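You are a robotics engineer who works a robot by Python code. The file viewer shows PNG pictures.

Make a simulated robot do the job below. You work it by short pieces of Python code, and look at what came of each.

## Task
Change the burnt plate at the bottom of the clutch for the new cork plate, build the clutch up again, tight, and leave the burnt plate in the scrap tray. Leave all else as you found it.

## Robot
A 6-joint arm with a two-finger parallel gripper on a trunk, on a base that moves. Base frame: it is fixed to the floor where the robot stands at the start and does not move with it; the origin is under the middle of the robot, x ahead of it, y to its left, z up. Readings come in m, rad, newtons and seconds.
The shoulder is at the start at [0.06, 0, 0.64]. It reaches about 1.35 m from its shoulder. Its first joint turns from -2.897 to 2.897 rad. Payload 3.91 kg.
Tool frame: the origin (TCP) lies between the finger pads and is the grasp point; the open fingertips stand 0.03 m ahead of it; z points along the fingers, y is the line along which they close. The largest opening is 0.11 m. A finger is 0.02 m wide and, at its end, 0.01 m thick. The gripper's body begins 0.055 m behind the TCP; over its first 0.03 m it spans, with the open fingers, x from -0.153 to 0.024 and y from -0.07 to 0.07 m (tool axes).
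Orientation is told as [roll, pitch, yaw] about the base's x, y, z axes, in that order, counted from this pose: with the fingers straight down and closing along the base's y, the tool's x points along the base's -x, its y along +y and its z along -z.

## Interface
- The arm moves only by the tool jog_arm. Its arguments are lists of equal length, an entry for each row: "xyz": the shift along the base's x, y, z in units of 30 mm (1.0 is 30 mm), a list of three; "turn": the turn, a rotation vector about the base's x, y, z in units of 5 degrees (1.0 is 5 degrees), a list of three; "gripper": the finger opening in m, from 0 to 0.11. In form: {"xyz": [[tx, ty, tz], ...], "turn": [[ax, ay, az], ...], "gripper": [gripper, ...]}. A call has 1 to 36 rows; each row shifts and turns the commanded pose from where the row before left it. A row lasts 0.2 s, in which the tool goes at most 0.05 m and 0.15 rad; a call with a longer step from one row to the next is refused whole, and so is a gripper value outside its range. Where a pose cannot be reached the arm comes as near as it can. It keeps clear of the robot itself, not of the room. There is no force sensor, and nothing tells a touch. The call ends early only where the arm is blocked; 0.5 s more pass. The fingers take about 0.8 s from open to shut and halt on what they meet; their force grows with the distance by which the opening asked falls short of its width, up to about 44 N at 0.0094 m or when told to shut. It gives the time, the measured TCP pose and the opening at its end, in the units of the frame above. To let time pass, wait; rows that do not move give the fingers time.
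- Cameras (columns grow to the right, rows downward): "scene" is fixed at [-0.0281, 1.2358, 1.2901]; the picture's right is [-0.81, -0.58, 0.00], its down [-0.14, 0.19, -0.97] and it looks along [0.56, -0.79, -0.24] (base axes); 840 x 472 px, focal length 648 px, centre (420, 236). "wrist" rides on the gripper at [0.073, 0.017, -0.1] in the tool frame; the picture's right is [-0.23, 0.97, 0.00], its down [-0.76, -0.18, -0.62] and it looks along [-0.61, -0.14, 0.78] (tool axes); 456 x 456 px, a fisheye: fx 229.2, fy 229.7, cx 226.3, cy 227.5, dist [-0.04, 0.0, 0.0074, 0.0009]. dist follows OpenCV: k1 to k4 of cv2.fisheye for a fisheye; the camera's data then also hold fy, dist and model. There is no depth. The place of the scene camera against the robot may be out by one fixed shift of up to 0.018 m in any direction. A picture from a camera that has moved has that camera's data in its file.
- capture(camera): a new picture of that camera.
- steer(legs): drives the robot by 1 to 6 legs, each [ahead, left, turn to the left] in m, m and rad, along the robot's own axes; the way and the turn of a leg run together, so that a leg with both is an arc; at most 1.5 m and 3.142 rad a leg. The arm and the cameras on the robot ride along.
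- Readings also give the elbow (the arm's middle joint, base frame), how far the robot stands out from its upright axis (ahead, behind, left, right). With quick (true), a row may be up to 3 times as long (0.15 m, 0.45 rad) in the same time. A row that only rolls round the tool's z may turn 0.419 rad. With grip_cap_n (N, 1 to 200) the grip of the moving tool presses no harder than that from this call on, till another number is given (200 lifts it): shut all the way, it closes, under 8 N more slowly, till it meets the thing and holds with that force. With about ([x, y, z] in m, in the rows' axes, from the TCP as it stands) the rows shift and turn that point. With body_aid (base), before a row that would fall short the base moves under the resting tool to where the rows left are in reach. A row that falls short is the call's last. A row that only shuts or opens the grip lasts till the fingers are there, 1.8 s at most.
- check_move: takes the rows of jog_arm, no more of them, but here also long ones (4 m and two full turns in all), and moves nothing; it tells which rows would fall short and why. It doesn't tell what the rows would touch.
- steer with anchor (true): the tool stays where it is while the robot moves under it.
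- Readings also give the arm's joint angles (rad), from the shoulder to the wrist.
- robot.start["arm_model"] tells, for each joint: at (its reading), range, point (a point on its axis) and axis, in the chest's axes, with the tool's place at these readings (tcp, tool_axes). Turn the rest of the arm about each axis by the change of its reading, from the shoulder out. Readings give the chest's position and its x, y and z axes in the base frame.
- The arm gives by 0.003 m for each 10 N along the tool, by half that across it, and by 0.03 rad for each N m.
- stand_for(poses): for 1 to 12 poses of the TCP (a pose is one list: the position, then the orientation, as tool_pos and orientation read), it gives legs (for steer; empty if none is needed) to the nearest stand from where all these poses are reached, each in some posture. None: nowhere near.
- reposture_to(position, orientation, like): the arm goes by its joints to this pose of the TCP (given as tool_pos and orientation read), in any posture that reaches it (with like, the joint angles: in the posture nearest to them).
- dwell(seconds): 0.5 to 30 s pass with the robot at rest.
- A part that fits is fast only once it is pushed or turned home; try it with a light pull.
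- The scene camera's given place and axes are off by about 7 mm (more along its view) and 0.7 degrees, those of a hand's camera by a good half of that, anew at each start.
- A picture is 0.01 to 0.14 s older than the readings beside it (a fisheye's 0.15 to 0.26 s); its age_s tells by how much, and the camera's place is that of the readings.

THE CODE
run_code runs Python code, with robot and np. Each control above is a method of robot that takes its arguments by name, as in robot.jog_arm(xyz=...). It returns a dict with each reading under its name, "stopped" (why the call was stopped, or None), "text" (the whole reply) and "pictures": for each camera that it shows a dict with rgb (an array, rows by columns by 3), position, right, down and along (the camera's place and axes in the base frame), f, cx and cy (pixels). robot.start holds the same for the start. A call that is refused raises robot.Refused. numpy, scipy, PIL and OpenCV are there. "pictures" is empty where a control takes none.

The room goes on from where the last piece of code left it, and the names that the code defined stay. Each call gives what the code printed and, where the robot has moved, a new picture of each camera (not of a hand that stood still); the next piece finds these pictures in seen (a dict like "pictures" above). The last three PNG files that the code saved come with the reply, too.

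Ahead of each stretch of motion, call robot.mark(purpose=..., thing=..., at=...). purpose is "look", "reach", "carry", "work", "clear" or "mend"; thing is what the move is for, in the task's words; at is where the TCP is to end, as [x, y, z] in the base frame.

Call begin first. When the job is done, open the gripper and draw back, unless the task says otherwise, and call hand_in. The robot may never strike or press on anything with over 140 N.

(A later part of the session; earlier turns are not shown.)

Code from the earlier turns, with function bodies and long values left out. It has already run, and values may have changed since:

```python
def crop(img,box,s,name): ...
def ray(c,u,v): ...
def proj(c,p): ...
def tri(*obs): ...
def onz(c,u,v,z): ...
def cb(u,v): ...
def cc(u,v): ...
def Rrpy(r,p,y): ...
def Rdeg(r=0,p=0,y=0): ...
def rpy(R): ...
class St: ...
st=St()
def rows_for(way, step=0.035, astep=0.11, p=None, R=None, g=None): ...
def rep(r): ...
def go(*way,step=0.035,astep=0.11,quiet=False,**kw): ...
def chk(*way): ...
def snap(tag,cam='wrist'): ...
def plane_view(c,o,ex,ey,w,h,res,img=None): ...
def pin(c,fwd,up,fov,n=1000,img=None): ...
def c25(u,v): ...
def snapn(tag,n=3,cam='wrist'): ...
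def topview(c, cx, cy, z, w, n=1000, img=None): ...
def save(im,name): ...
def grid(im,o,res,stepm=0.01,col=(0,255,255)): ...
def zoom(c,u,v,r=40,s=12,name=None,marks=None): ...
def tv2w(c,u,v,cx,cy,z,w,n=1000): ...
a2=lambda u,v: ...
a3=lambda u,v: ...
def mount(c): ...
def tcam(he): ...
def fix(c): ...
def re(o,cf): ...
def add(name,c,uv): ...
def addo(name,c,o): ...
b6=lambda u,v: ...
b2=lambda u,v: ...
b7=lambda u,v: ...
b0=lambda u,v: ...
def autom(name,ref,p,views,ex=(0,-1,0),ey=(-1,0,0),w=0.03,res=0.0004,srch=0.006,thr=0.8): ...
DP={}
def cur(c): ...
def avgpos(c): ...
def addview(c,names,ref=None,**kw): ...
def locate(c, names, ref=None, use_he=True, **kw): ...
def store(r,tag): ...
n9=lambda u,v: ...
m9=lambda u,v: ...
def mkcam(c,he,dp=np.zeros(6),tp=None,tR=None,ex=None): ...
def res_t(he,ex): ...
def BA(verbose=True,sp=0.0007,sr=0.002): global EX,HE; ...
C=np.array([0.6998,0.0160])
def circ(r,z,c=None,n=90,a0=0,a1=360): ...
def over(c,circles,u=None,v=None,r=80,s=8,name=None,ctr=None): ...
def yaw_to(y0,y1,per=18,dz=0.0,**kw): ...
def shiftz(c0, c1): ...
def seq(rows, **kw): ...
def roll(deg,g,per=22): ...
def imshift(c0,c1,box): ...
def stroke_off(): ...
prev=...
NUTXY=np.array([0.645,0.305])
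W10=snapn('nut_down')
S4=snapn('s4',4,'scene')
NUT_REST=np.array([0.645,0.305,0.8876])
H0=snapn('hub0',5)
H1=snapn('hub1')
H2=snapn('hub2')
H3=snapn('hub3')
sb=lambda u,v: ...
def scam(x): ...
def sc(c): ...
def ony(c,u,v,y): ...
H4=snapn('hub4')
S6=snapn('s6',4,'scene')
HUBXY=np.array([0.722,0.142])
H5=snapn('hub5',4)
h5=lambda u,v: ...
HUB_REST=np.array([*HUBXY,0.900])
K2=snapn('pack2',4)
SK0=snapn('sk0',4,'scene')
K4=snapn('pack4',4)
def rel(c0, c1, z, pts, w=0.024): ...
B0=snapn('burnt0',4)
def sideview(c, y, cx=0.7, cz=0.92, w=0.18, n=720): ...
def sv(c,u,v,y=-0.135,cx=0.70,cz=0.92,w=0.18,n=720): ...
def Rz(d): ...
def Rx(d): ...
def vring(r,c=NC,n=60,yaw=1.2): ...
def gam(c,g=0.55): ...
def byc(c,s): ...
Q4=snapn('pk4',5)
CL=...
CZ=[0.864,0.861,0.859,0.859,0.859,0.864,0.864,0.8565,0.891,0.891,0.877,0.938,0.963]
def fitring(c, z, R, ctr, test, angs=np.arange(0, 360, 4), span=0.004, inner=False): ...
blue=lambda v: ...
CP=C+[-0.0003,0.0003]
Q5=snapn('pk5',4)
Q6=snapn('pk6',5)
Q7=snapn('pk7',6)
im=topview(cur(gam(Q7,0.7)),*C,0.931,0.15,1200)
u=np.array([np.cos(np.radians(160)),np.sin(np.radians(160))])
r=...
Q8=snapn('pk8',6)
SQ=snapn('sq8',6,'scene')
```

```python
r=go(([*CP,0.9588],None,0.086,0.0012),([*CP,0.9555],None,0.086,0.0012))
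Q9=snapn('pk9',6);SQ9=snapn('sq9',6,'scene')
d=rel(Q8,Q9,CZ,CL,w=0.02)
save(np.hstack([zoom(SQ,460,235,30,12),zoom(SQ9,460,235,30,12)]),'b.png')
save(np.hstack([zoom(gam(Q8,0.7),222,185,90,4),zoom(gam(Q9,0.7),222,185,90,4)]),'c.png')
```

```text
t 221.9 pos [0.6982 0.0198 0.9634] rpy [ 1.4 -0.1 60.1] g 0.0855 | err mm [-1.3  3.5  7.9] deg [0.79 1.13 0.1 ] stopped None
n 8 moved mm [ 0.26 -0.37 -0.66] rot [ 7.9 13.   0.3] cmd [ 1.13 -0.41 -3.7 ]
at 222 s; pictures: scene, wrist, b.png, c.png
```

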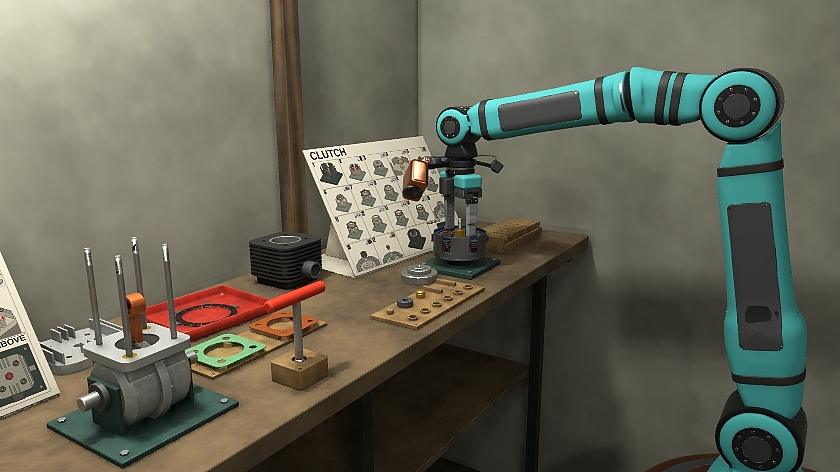

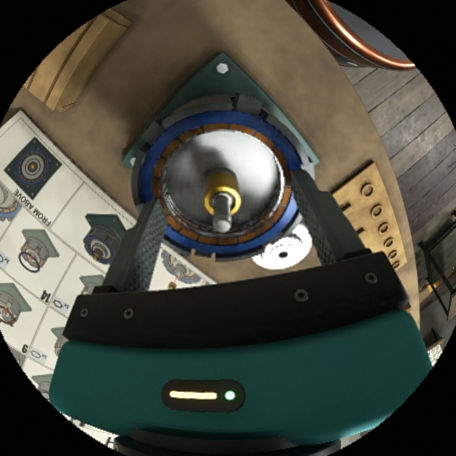

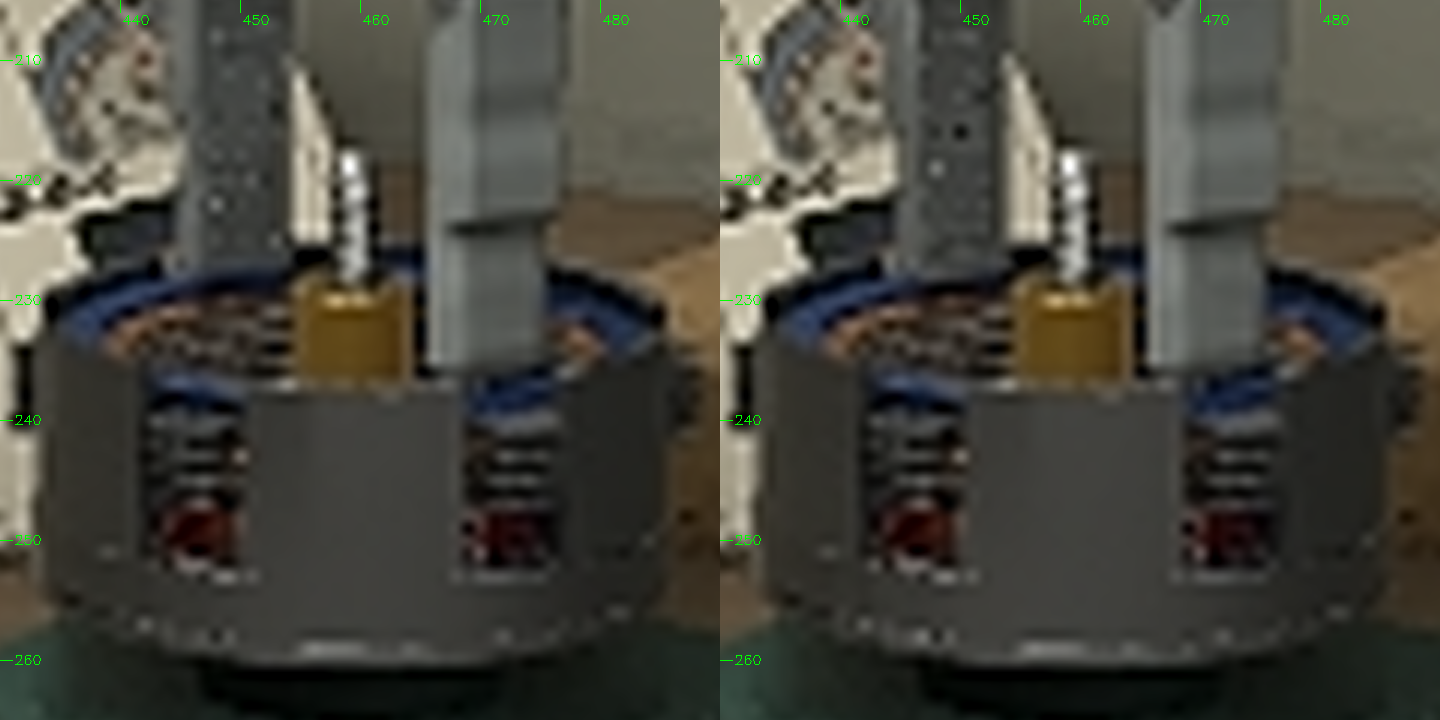

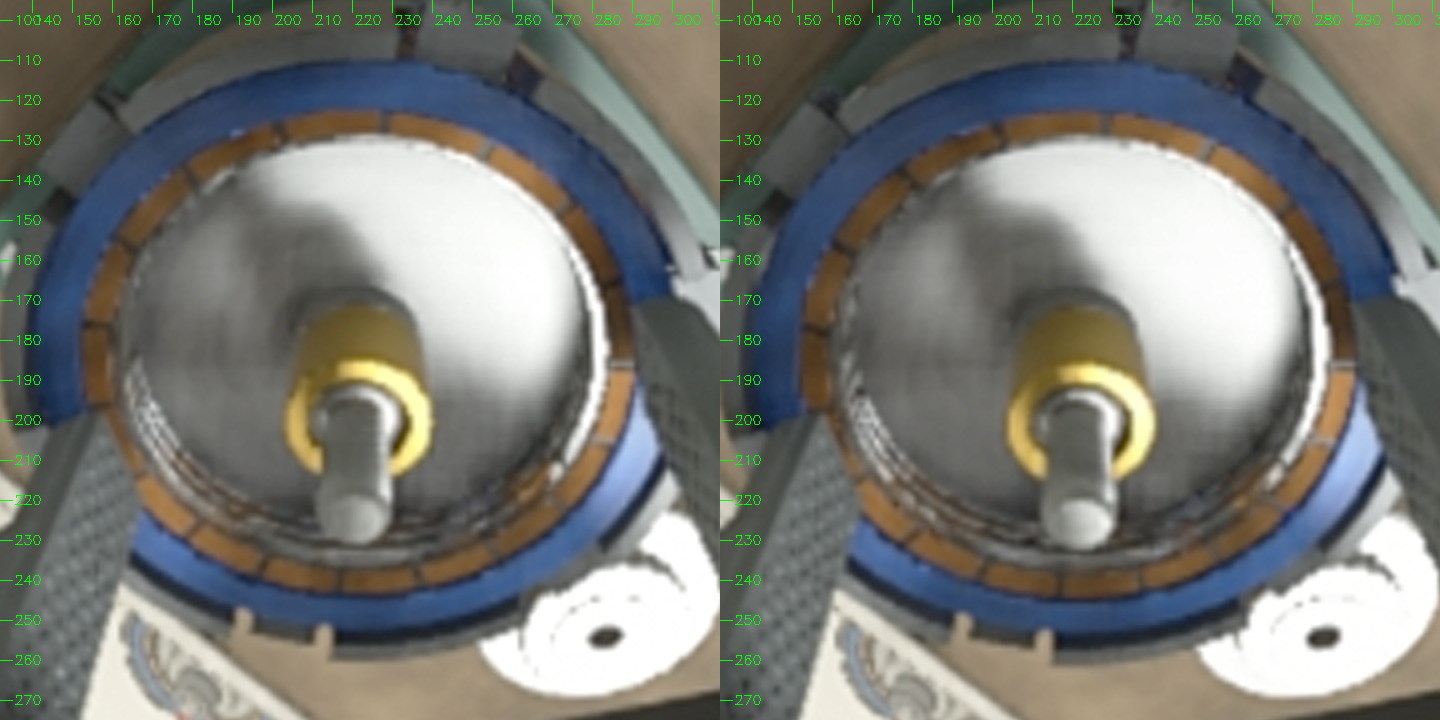

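```python
robot.mark(purpose='work',thing='blue ring',at=[*C,0.957])
r=go(([*CP,0.9655],None,0.086,0.005),([C[0]+0.0003,C[1]-0.0003,0.9655],None,0.080),(None,None,0.080),([C[0]+0.0003,C[1]-0.0003,0.956],None,0.080,0.002))
Q10=snapn('pk10',6);SQ10=snapn('sq10',6,'scene')
d=rel(Q8,Q10,CZ,CL,w=0.02)
save(np.hstack([zoom(SK0,460,235,30,12),zoom(SQ10,460,235,30,12)]),'b.png')
save(np.hstack([zoom(gam(Q8,0.7),222,185,90,4),zoom(gam(Q10,0.7),222,185,90,4)]),'c.png')
```

```text
t 224.2 pos [0.7008 0.0179 0.9611] rpy [ 0.   0.1 60.1] g 0.0802 | err mm [0.7 2.2 5.1] deg [-0.1   0.06  0.1 ] stopped None
n 13 moved mm [ 1.78 -1.3  -3.17] rot [-5.7 -2.5  0.8] cmd [ 1.73 -1.01 -3.2 ]
at 224 s; pictures: scene, wrist, b.png, c.png
```

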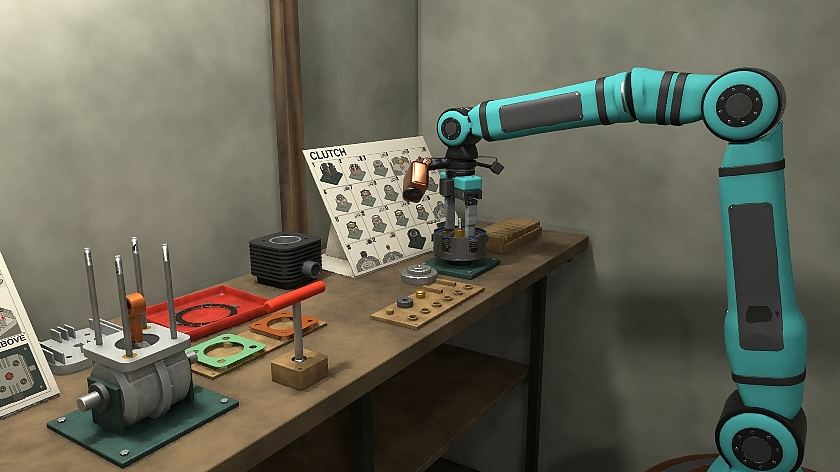

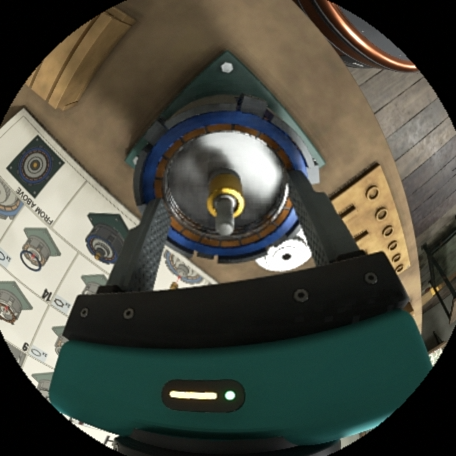

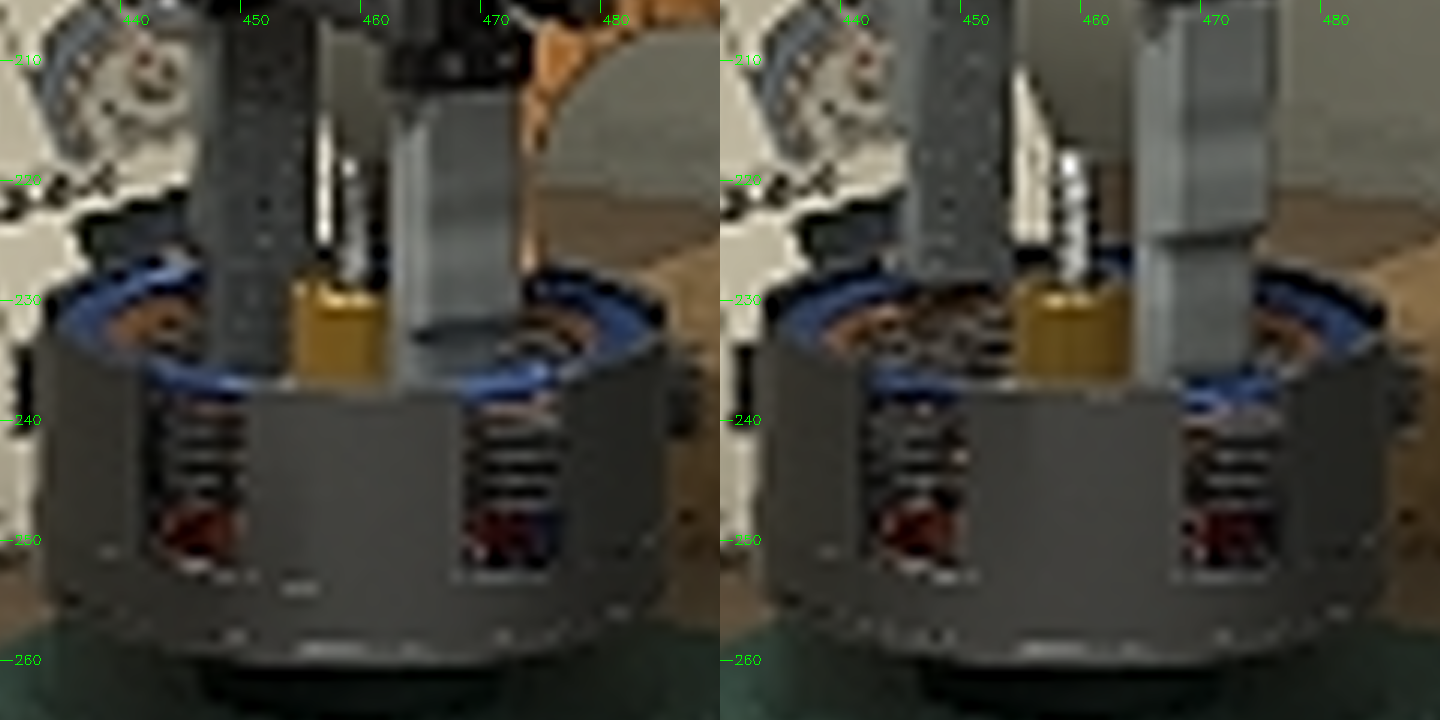

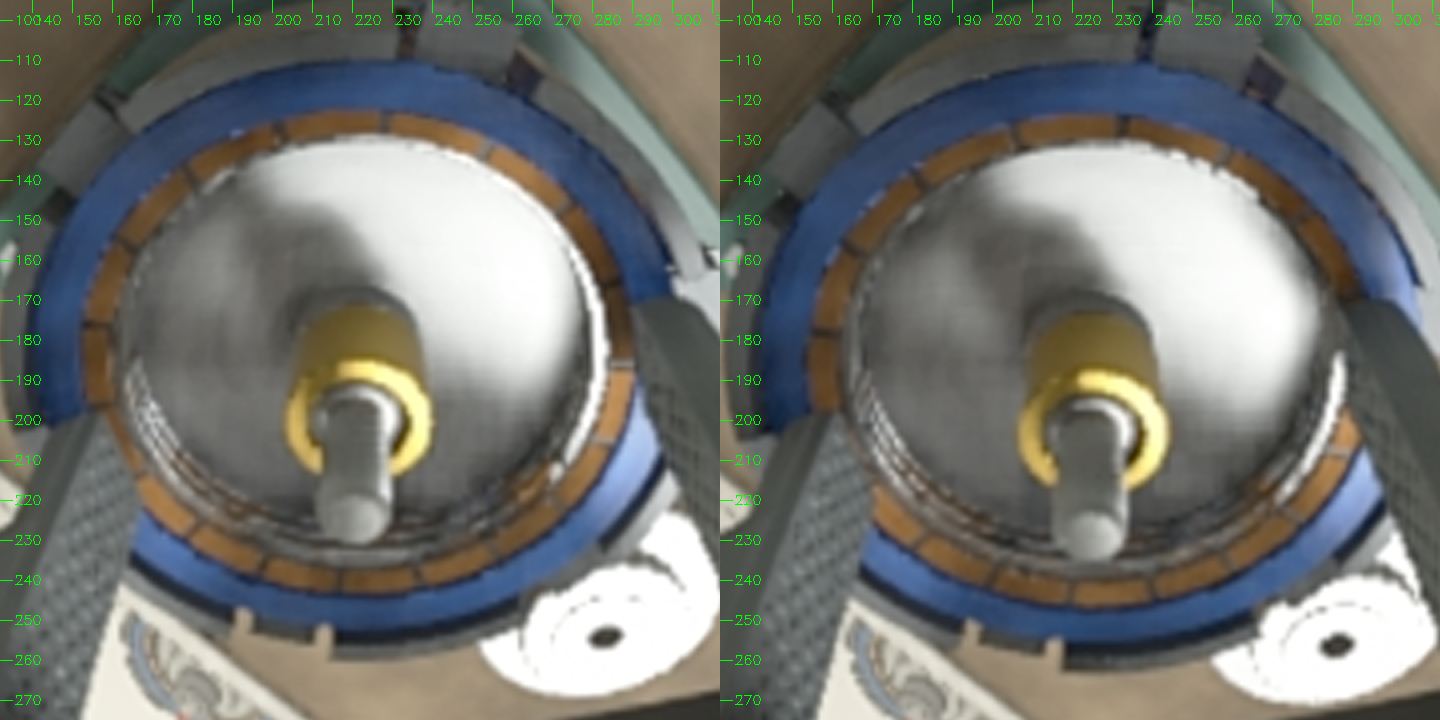

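```python
robot.mark(purpose='reach',thing='clutch hub',at=HUB_REST.tolist())
r=go(([*C,0.975],None,0.078,0.01),([*C,1.002],None,0.07,0.027),([0.712,0.085,1.0],None,0.066),([0.721,0.138,0.955],None,0.066),([*HUBXY,0.92],None,0.066,0.018),([*HUBXY,0.900],None,0.066,0.007))
H6=snapn('hub6',4);SH=snapn('sh6',6,'scene')
HL=[(0.6668,0.1366),(0.5975,0.1541),(0.5969,0.194),(0.5962,0.2351),(0.6246,0.2097),(0.626,0.156),(0.6409,0.0729),(0.757,0.075),(0.645,0.2525)]
HZ=[0.8566,0.859,0.859,0.859,0.864,0.864,0.863,0.863,0.87]
rel(H5,H6,HZ,HL,w=0.02)
save(np.hstack([zoom(S6,460,238,30,12),zoom(SH,460,238,30,12)]),'a.png')
save(np.hstack([zoom(H5,226,190,72,5),zoom(H6,226,190,72,5)]),'b.png')
save(np.hstack([zoom(H5,90,100,90,4),zoom(H6,90,100,90,4)]),'c.png')
```

```text
t 227.4 pos [0.7227 0.1444 0.9002] rpy [ 0.3 -0.1 60. ] g 0.066 | err mm [0.7 2.4 0.2] deg [0.19 0.22 0.05] stopped None
n 9 moved mm [ 0.6   0.34 -0.27] rot [2.5 1.6 0.2] cmd [0. 0. 1.]
at 227 s; pictures: scene, wrist, a.png, b.png, c.png
```

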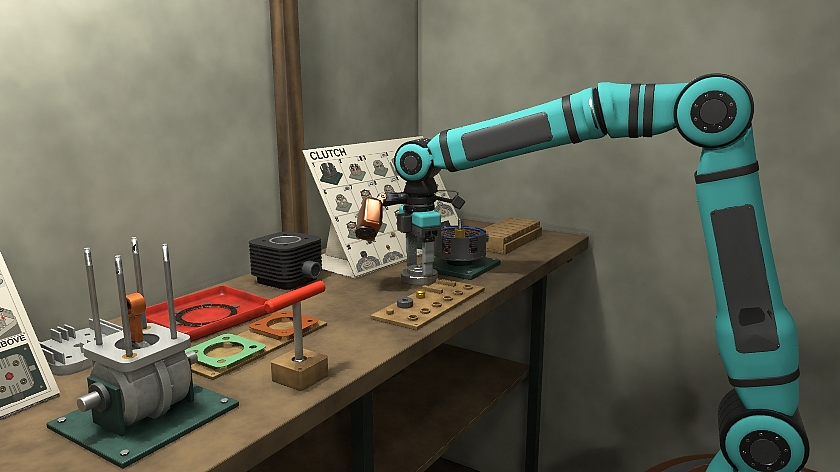

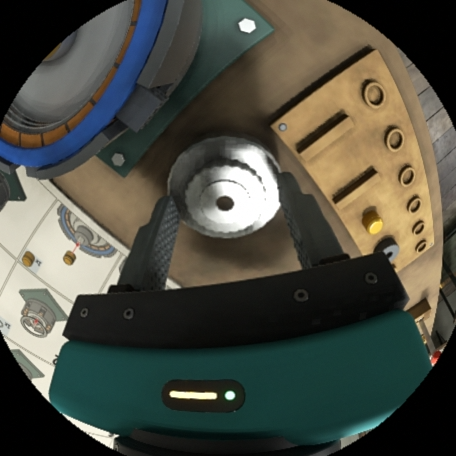

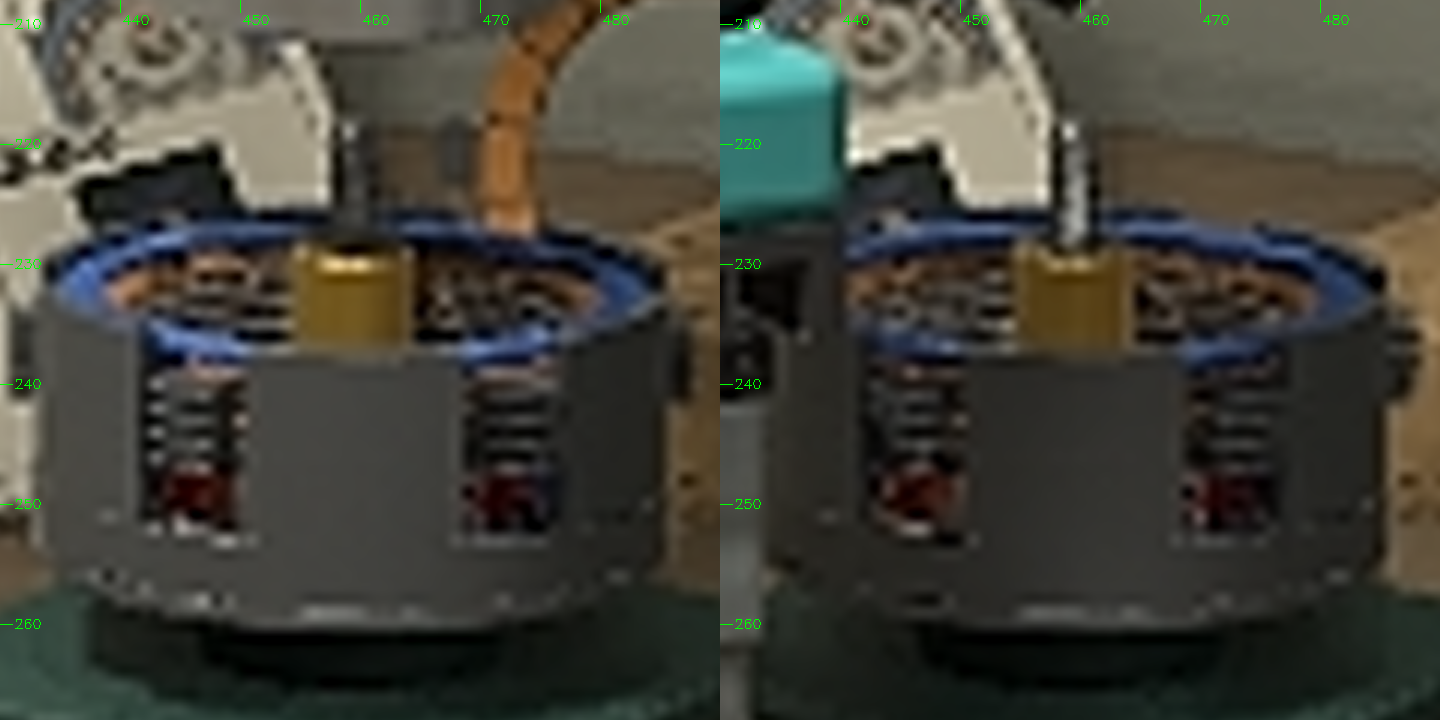

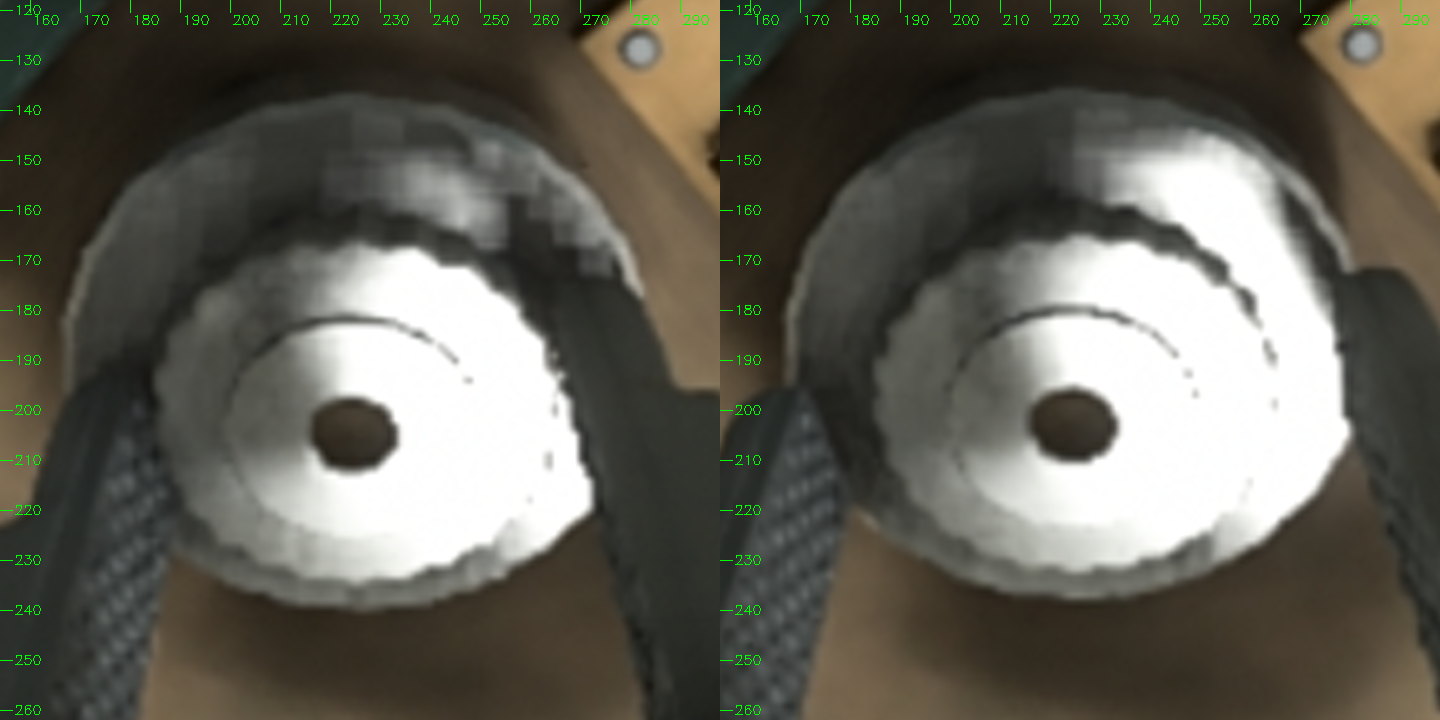

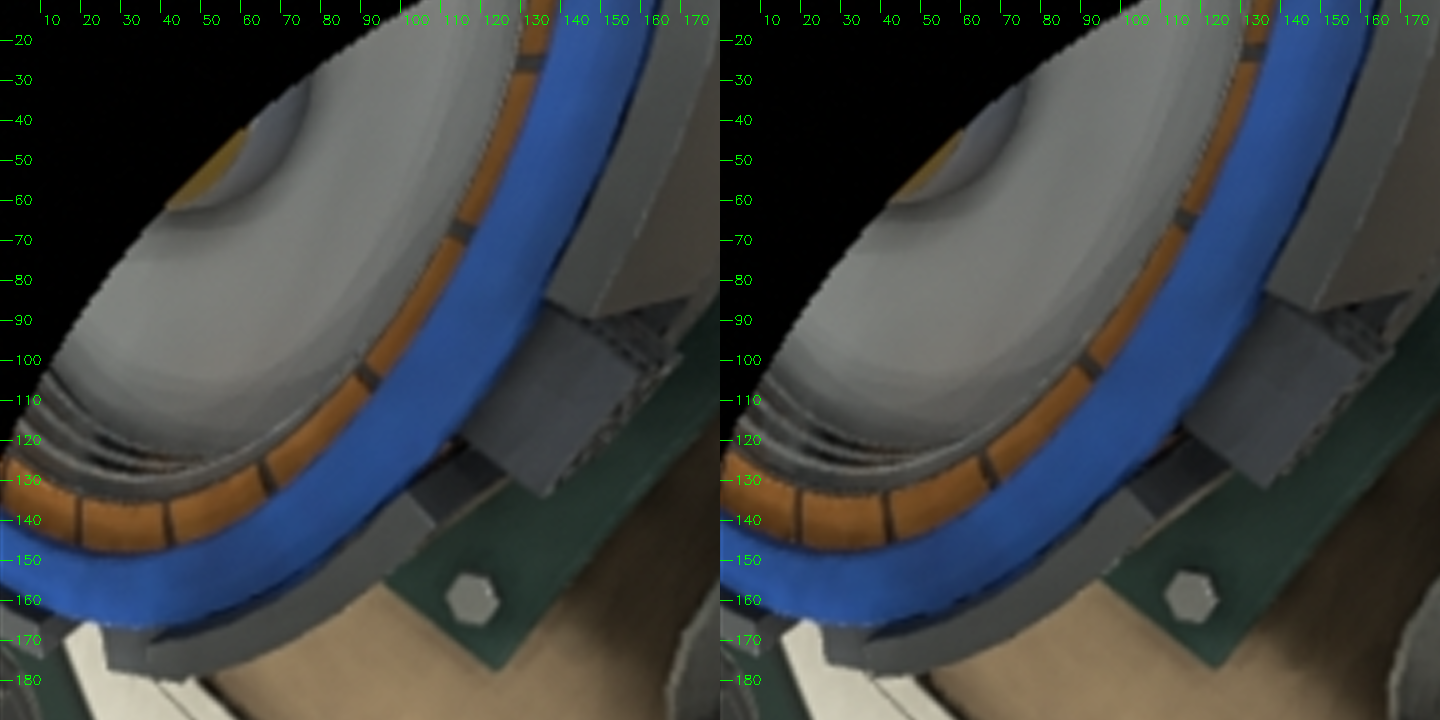

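```python
HX=HUBXY+[-0.0005,-0.0003]
r=go(([*HX,0.8993],None,0.062),(None,None,0.0),grip_cap_n=30)
robot.mark(purpose='carry',thing='clutch hub',at=[*C,0.961])
r=go(([*HX,0.925],None,None,0.013),([0.721,0.138,0.99],Rdeg(0,0,52),None,0.022),([0.712,0.09,1.03],Rdeg(0,0,30),None,0.02),([0.701,0.022,1.03],Rdeg(0,0,2),None,0.018),([*C,1.022],Rdeg(),None,0.008),([*C,0.994],None,None,0.008))
H7=snapn('hub7',5)
L0=[(0.6428,-0.043),(0.6409,0.0729),(0.6668,0.1366),(0.5975,0.1541),(0.5969,0.194),(0.6246,0.2097),(0.626,0.156),(0.5736,0.1286),(0.6285,0.0843),(0.632,-0.055),(0.645,0.2525),tuple(C+0.06*np.array([np.cos(np.radians(151)),np.sin(np.radians(151))])),tuple(C+0.06*np.array([np.cos(np.radians(211)),np.sin(np.radians(211))]))]
Z0=[0.864,0.863,0.8566,0.859,0.859,0.864,0.864,0.8565,0.86,0.86,0.87,0.927,0.927]
for ref in (H0,H1,H2,H3,H4): print(ref['tag'],DP.get(ref['tag'],np.zeros(6))[:3].round(4),end=' ');d=rel(ref,H7,Z0,L0,w=0.02)
print('hub in hand',imshift(H3,H7,(195,158,255,172)),'washer',imshift(H4,H7,(210,192,240,218)))
save(np.hstack([zoom(H4,226,180,90,4),zoom(H7,226,180,90,4)]),'a.png')
```

```text
t 229.6 pos [0.7229 0.1457 0.8991] rpy [ 0.4  0.1 60.1] g 0.0517 | err mm [ 1.4  4.  -0.2] deg [0.15 0.38 0.1 ] stopped None
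t 234.8 pos [0.7011 0.0181 0.9966] rpy [0.2 0.2 0.1] g 0.0517 | err mm [1.3 2.1 2.6] deg [0.17 0.17 0.06] stopped None
hub0 [-0.0016  0.0002  0.0005] n 13 moved mm [ 1.47  1.45 10.12] rot [1.6 4.1 0.9] cmd [0. 0. 9.]
hub1 [0. 0. 0.] n 11 moved mm [ 1.43  1.46 34.96] rot [ 1.5  1.4 -3. ] cmd [ 0.   0.  33.5]
hub2 [0. 0. 0.] n 11 moved mm [ 1.36  1.64 32.58] rot [ 1.1  1.9 -3.5] cmd [ 0.  0. 29.]
hub3 [-0.0016  0.0007 -0.0022] n 11 moved mm [ 1.05  1.01 29.02] rot [1.5 0.4 0.4] cmd [ 0.  0. 25.]
hub4 [0. 0. 0.] n 13 moved mm [  1.8    0.45 -37.3 ] rot [ 0.6  0.7 -3.1] cmd [  0.   0. -41.]
hub in hand (np.float64(0.03), np.float64(1.19), 0.99) washer (np.float64(0.15), np.float64(1.4), 0.9)
at 235 s; pictures: scene, wrist, a.png
```

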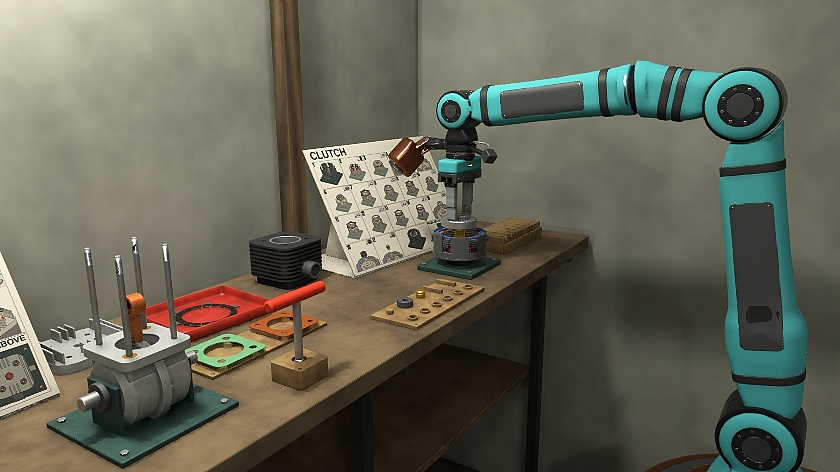

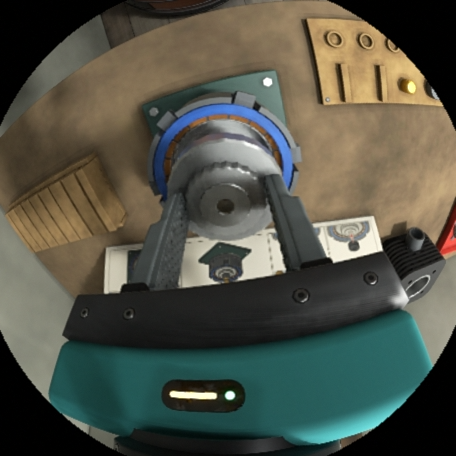

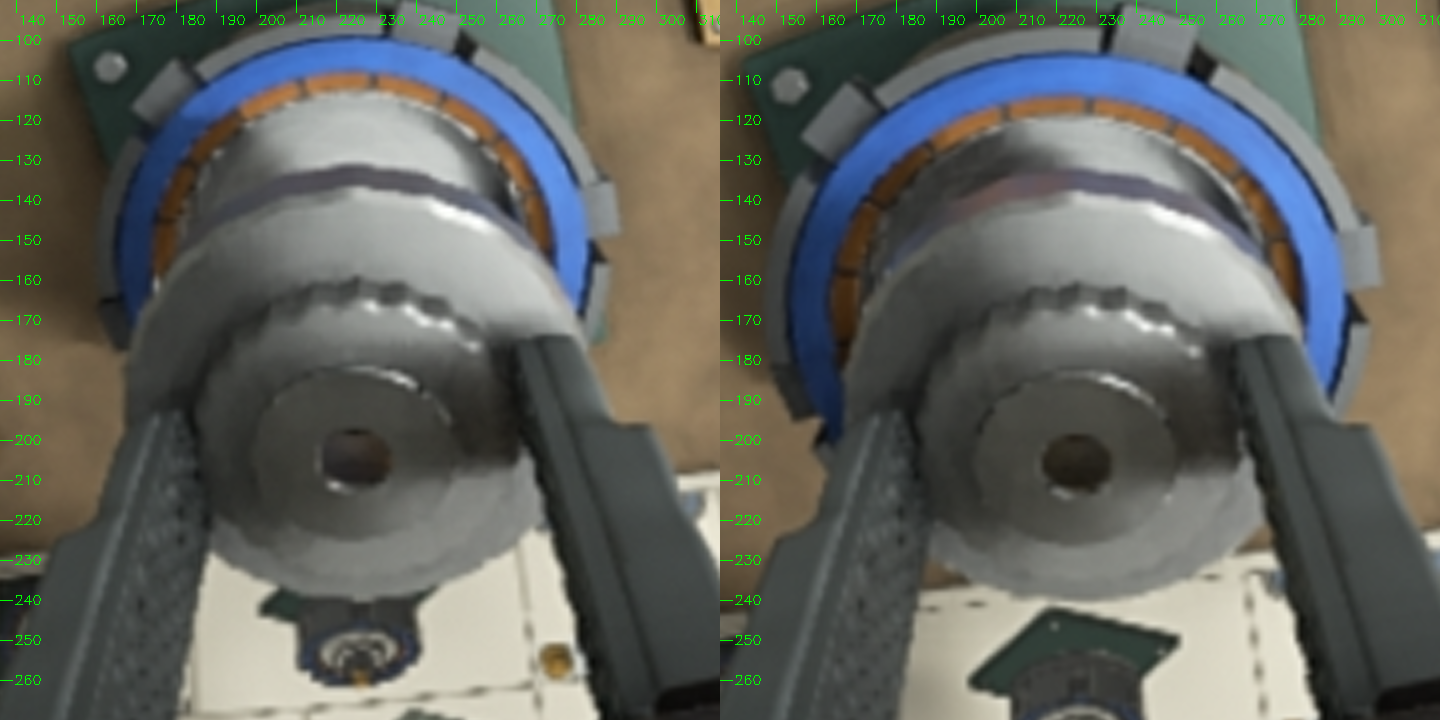

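```python
CH=C+[-0.0017,-0.0013]
r=go(([*CH,0.9905],None,None,0.002))
H8=snapn('hub8',4)
for ref in (H1,H3): d=rel(ref,H8,Z0,L0,w=0.02)
r=go(([*CH,0.981],None,None,0.0016))
H9=snapn('hub9',4)
for ref in (H1,H3): d=rel(ref,H9,Z0,L0,w=0.02)
print('hub in hand',imshift(H7,H9,(195,158,255,172)),'washer',imshift(H7,H9,(205,178,245,190)))
save(np.hstack([zoom(H8,226,190,72,5),zoom(H9,226,190,72,5)]),'a.png')
```

```text
t 235.8 pos [0.6993 0.0188 0.9924] rpy [0.2 0.2 0.1] g 0.0517 | err mm [1.2 4.1 1.9] deg [0.17 0.17 0.06] stopped None
n 11 moved mm [ 0.46  0.91 32.  ] rot [ 1.3  1.3 -3. ] cmd [-1.7 -1.3 30. ]
n 11 moved mm [ 0.17  0.42 26.02] rot [1.6 0.9 0.5] cmd [-1.7 -1.3 21.5]
t 237.3 pos [0.6969 0.0173 0.9834] rpy [0.2 0.2 0.1] g 0.0517 | err mm [-1.2  2.6  2.4] deg [0.17 0.17 0.06] stopped None
n 11 moved mm [-0.8   0.14 21.93] rot [ 1.8  2.1 -3.4] cmd [-1.7 -1.3 20.5]
n 11 moved mm [-1.18 -0.3  16.06] rot [1.6 0.9 0.1] cmd [-1.7 -1.3 12. ]
hub in hand (np.float64(-0.01), np.float64(-0.03), 1.0) washer (np.float64(-0.05), np.float64(-0.02), 0.99)
at 237 s; pictures: scene, wrist, a.png
```

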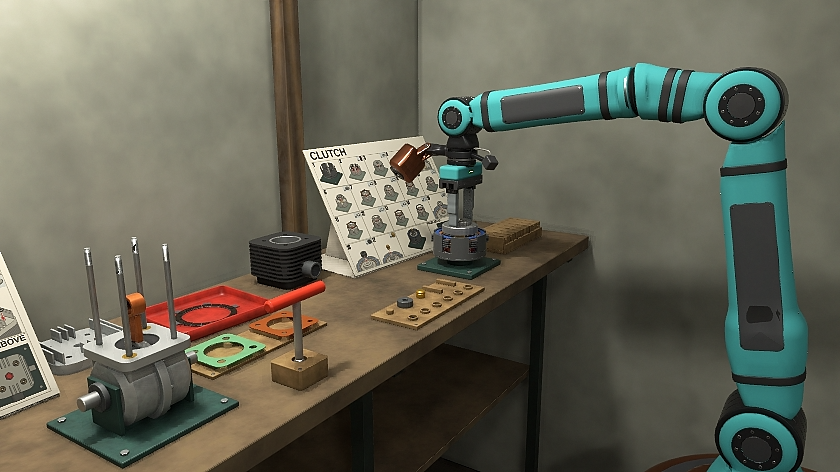

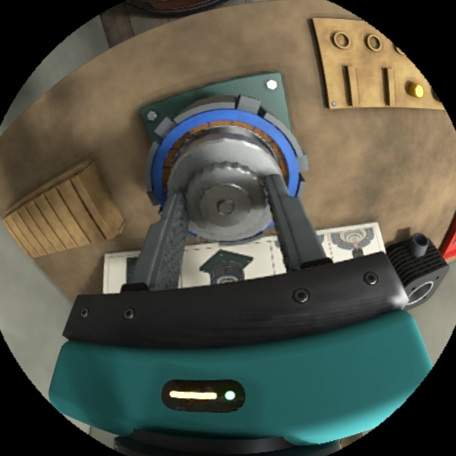

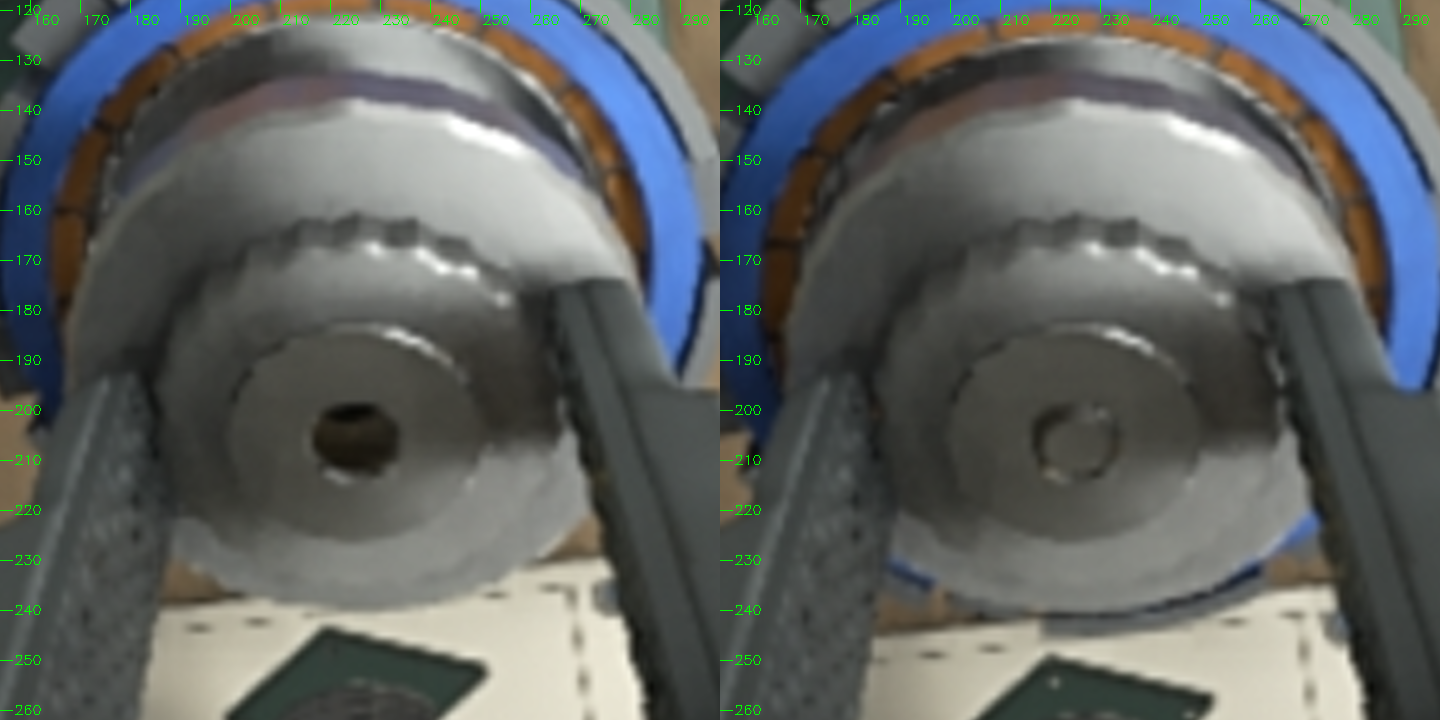

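```python
CH=C+[-0.0013,-0.0013]
r=go(([*CH,0.969],None,None,0.002))
if r['tool_pos'][2]-st.p[2]<0.0042:
    r=go(([*CH,0.958],None,None,0.0025))
H10=snapn('hub10',4);SH=snapn('sh10',4,'scene')
d=rel(H1,H10,Z0,L0,w=0.02)
print('hub in hand',imshift(H7,H10,(195,158,255,172)))
save(np.hstack([zoom(H1,226,190,72,5),zoom(H10,226,190,72,5)]),'a.png')
```

```text
t 239.0 pos [0.6991 0.0185 0.9705] rpy [0.2 0.2 0.1] g 0.0517 | err mm [0.6 3.8 1.5] deg [0.17 0.17 0.06] stopped None
t 240.3 pos [0.6997 0.018  0.9619] rpy [0.3 0.1 0.1] g 0.0517 | err mm [1.2 3.3 3.9] deg [0.29 0.06 0.06] stopped None
n 13 moved mm [-0.39  0.06 -0.46] rot [ 0.4  0.8 -2.9] cmd [-1.3 -1.3 -2.5]
hub in hand (np.float64(-0.0), np.float64(-0.02), 1.0)
at 240 s; pictures: scene, wrist, a.png
```

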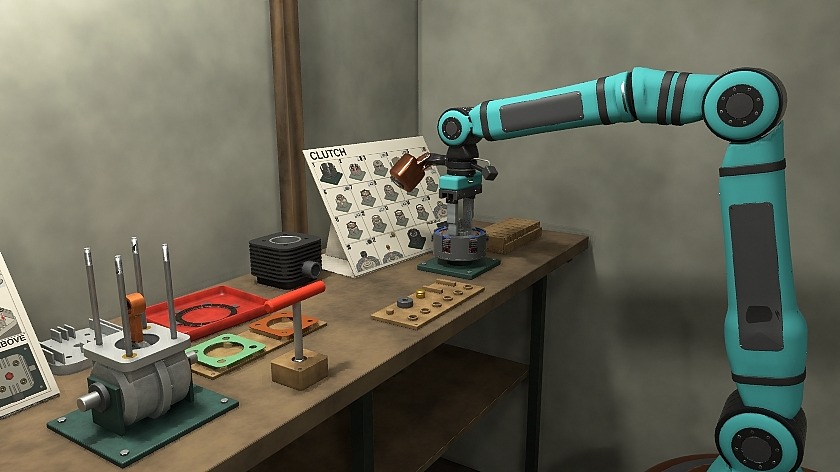

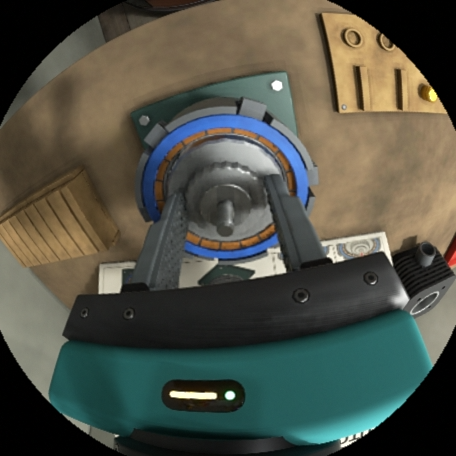

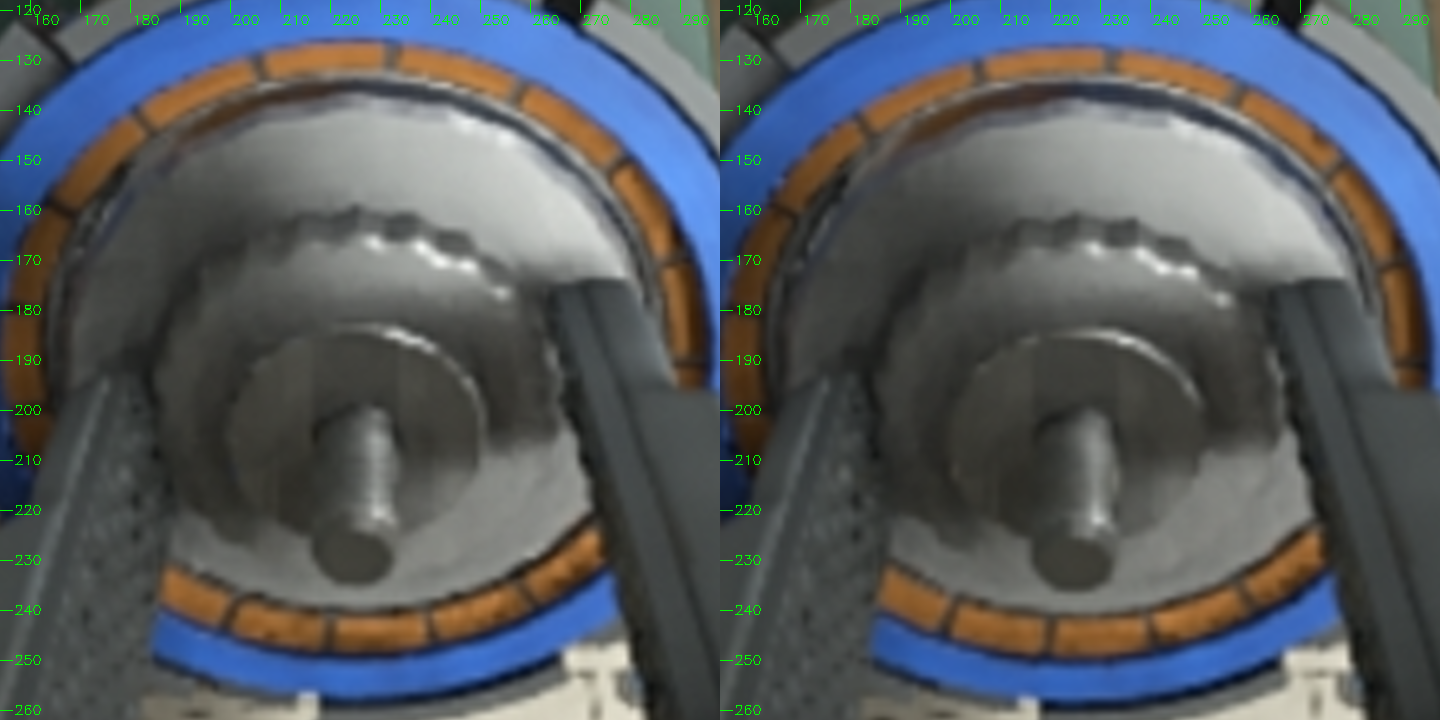

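```python
NREF=prev
robot.mark(purpose='clear',thing='clutch hub',at=[*C,1.0])
go(([*CH,0.9595],None,0.0),(None,None,0.064),quiet=True)
robot.mark(purpose='reach',thing='clutch nut',at=NUT_REST.tolist())
r=go(([*CH,0.98],None,0.064,0.02),([0.697,0.025,1.005],None,0.064),([0.682,0.11,1.005],None,0.056),([0.652,0.27,0.95],None,0.046),([*NUTXY,0.91],None,0.046,0.02),([*NUTXY,0.8875],None,0.046,0.008))
W11=snapn('nut_pick',4)
NL=[(0.644,0.355),(0.594,0.355),(0.595,0.314),(0.595,0.274),(0.596,0.235),(0.645,0.2525),(0.6246,0.2097),(0.5753,0.373),(0.668,0.375)]
NZ=[0.86,0.859,0.859,0.859,0.859,0.87,0.864,0.8565,0.8565]
d=rel(W10,W11,NZ,NL,w=0.02)
print(imshift(W10,W11,(210,172,240,215)))
save(np.hstack([zoom(W10,226,190,60,6),zoom(W11,226,190,60,6)]),'a.png')
SH=snapn('sh11',6,'scene')
save(np.hstack([zoom(S4,460,235,30,12),zoom(SH,460,235,30,12)]),'b.png')
```

```text
t 245.8 pos [0.6461 0.308  0.889 ] rpy [0.2 0.2 0. ] g 0.0459 | err mm [1.1 3.  1.5] deg [ 0.17  0.23 -0.  ] stopped None
n 9 moved mm [ 1.03 -0.42 -1.01] rot [ 1.2  0.4 -9.1] cmd [0. 0. 1.]
(np.float64(-0.02), np.float64(-0.81), 0.92)
at 246 s; pictures: scene, wrist, a.png, b.png
```

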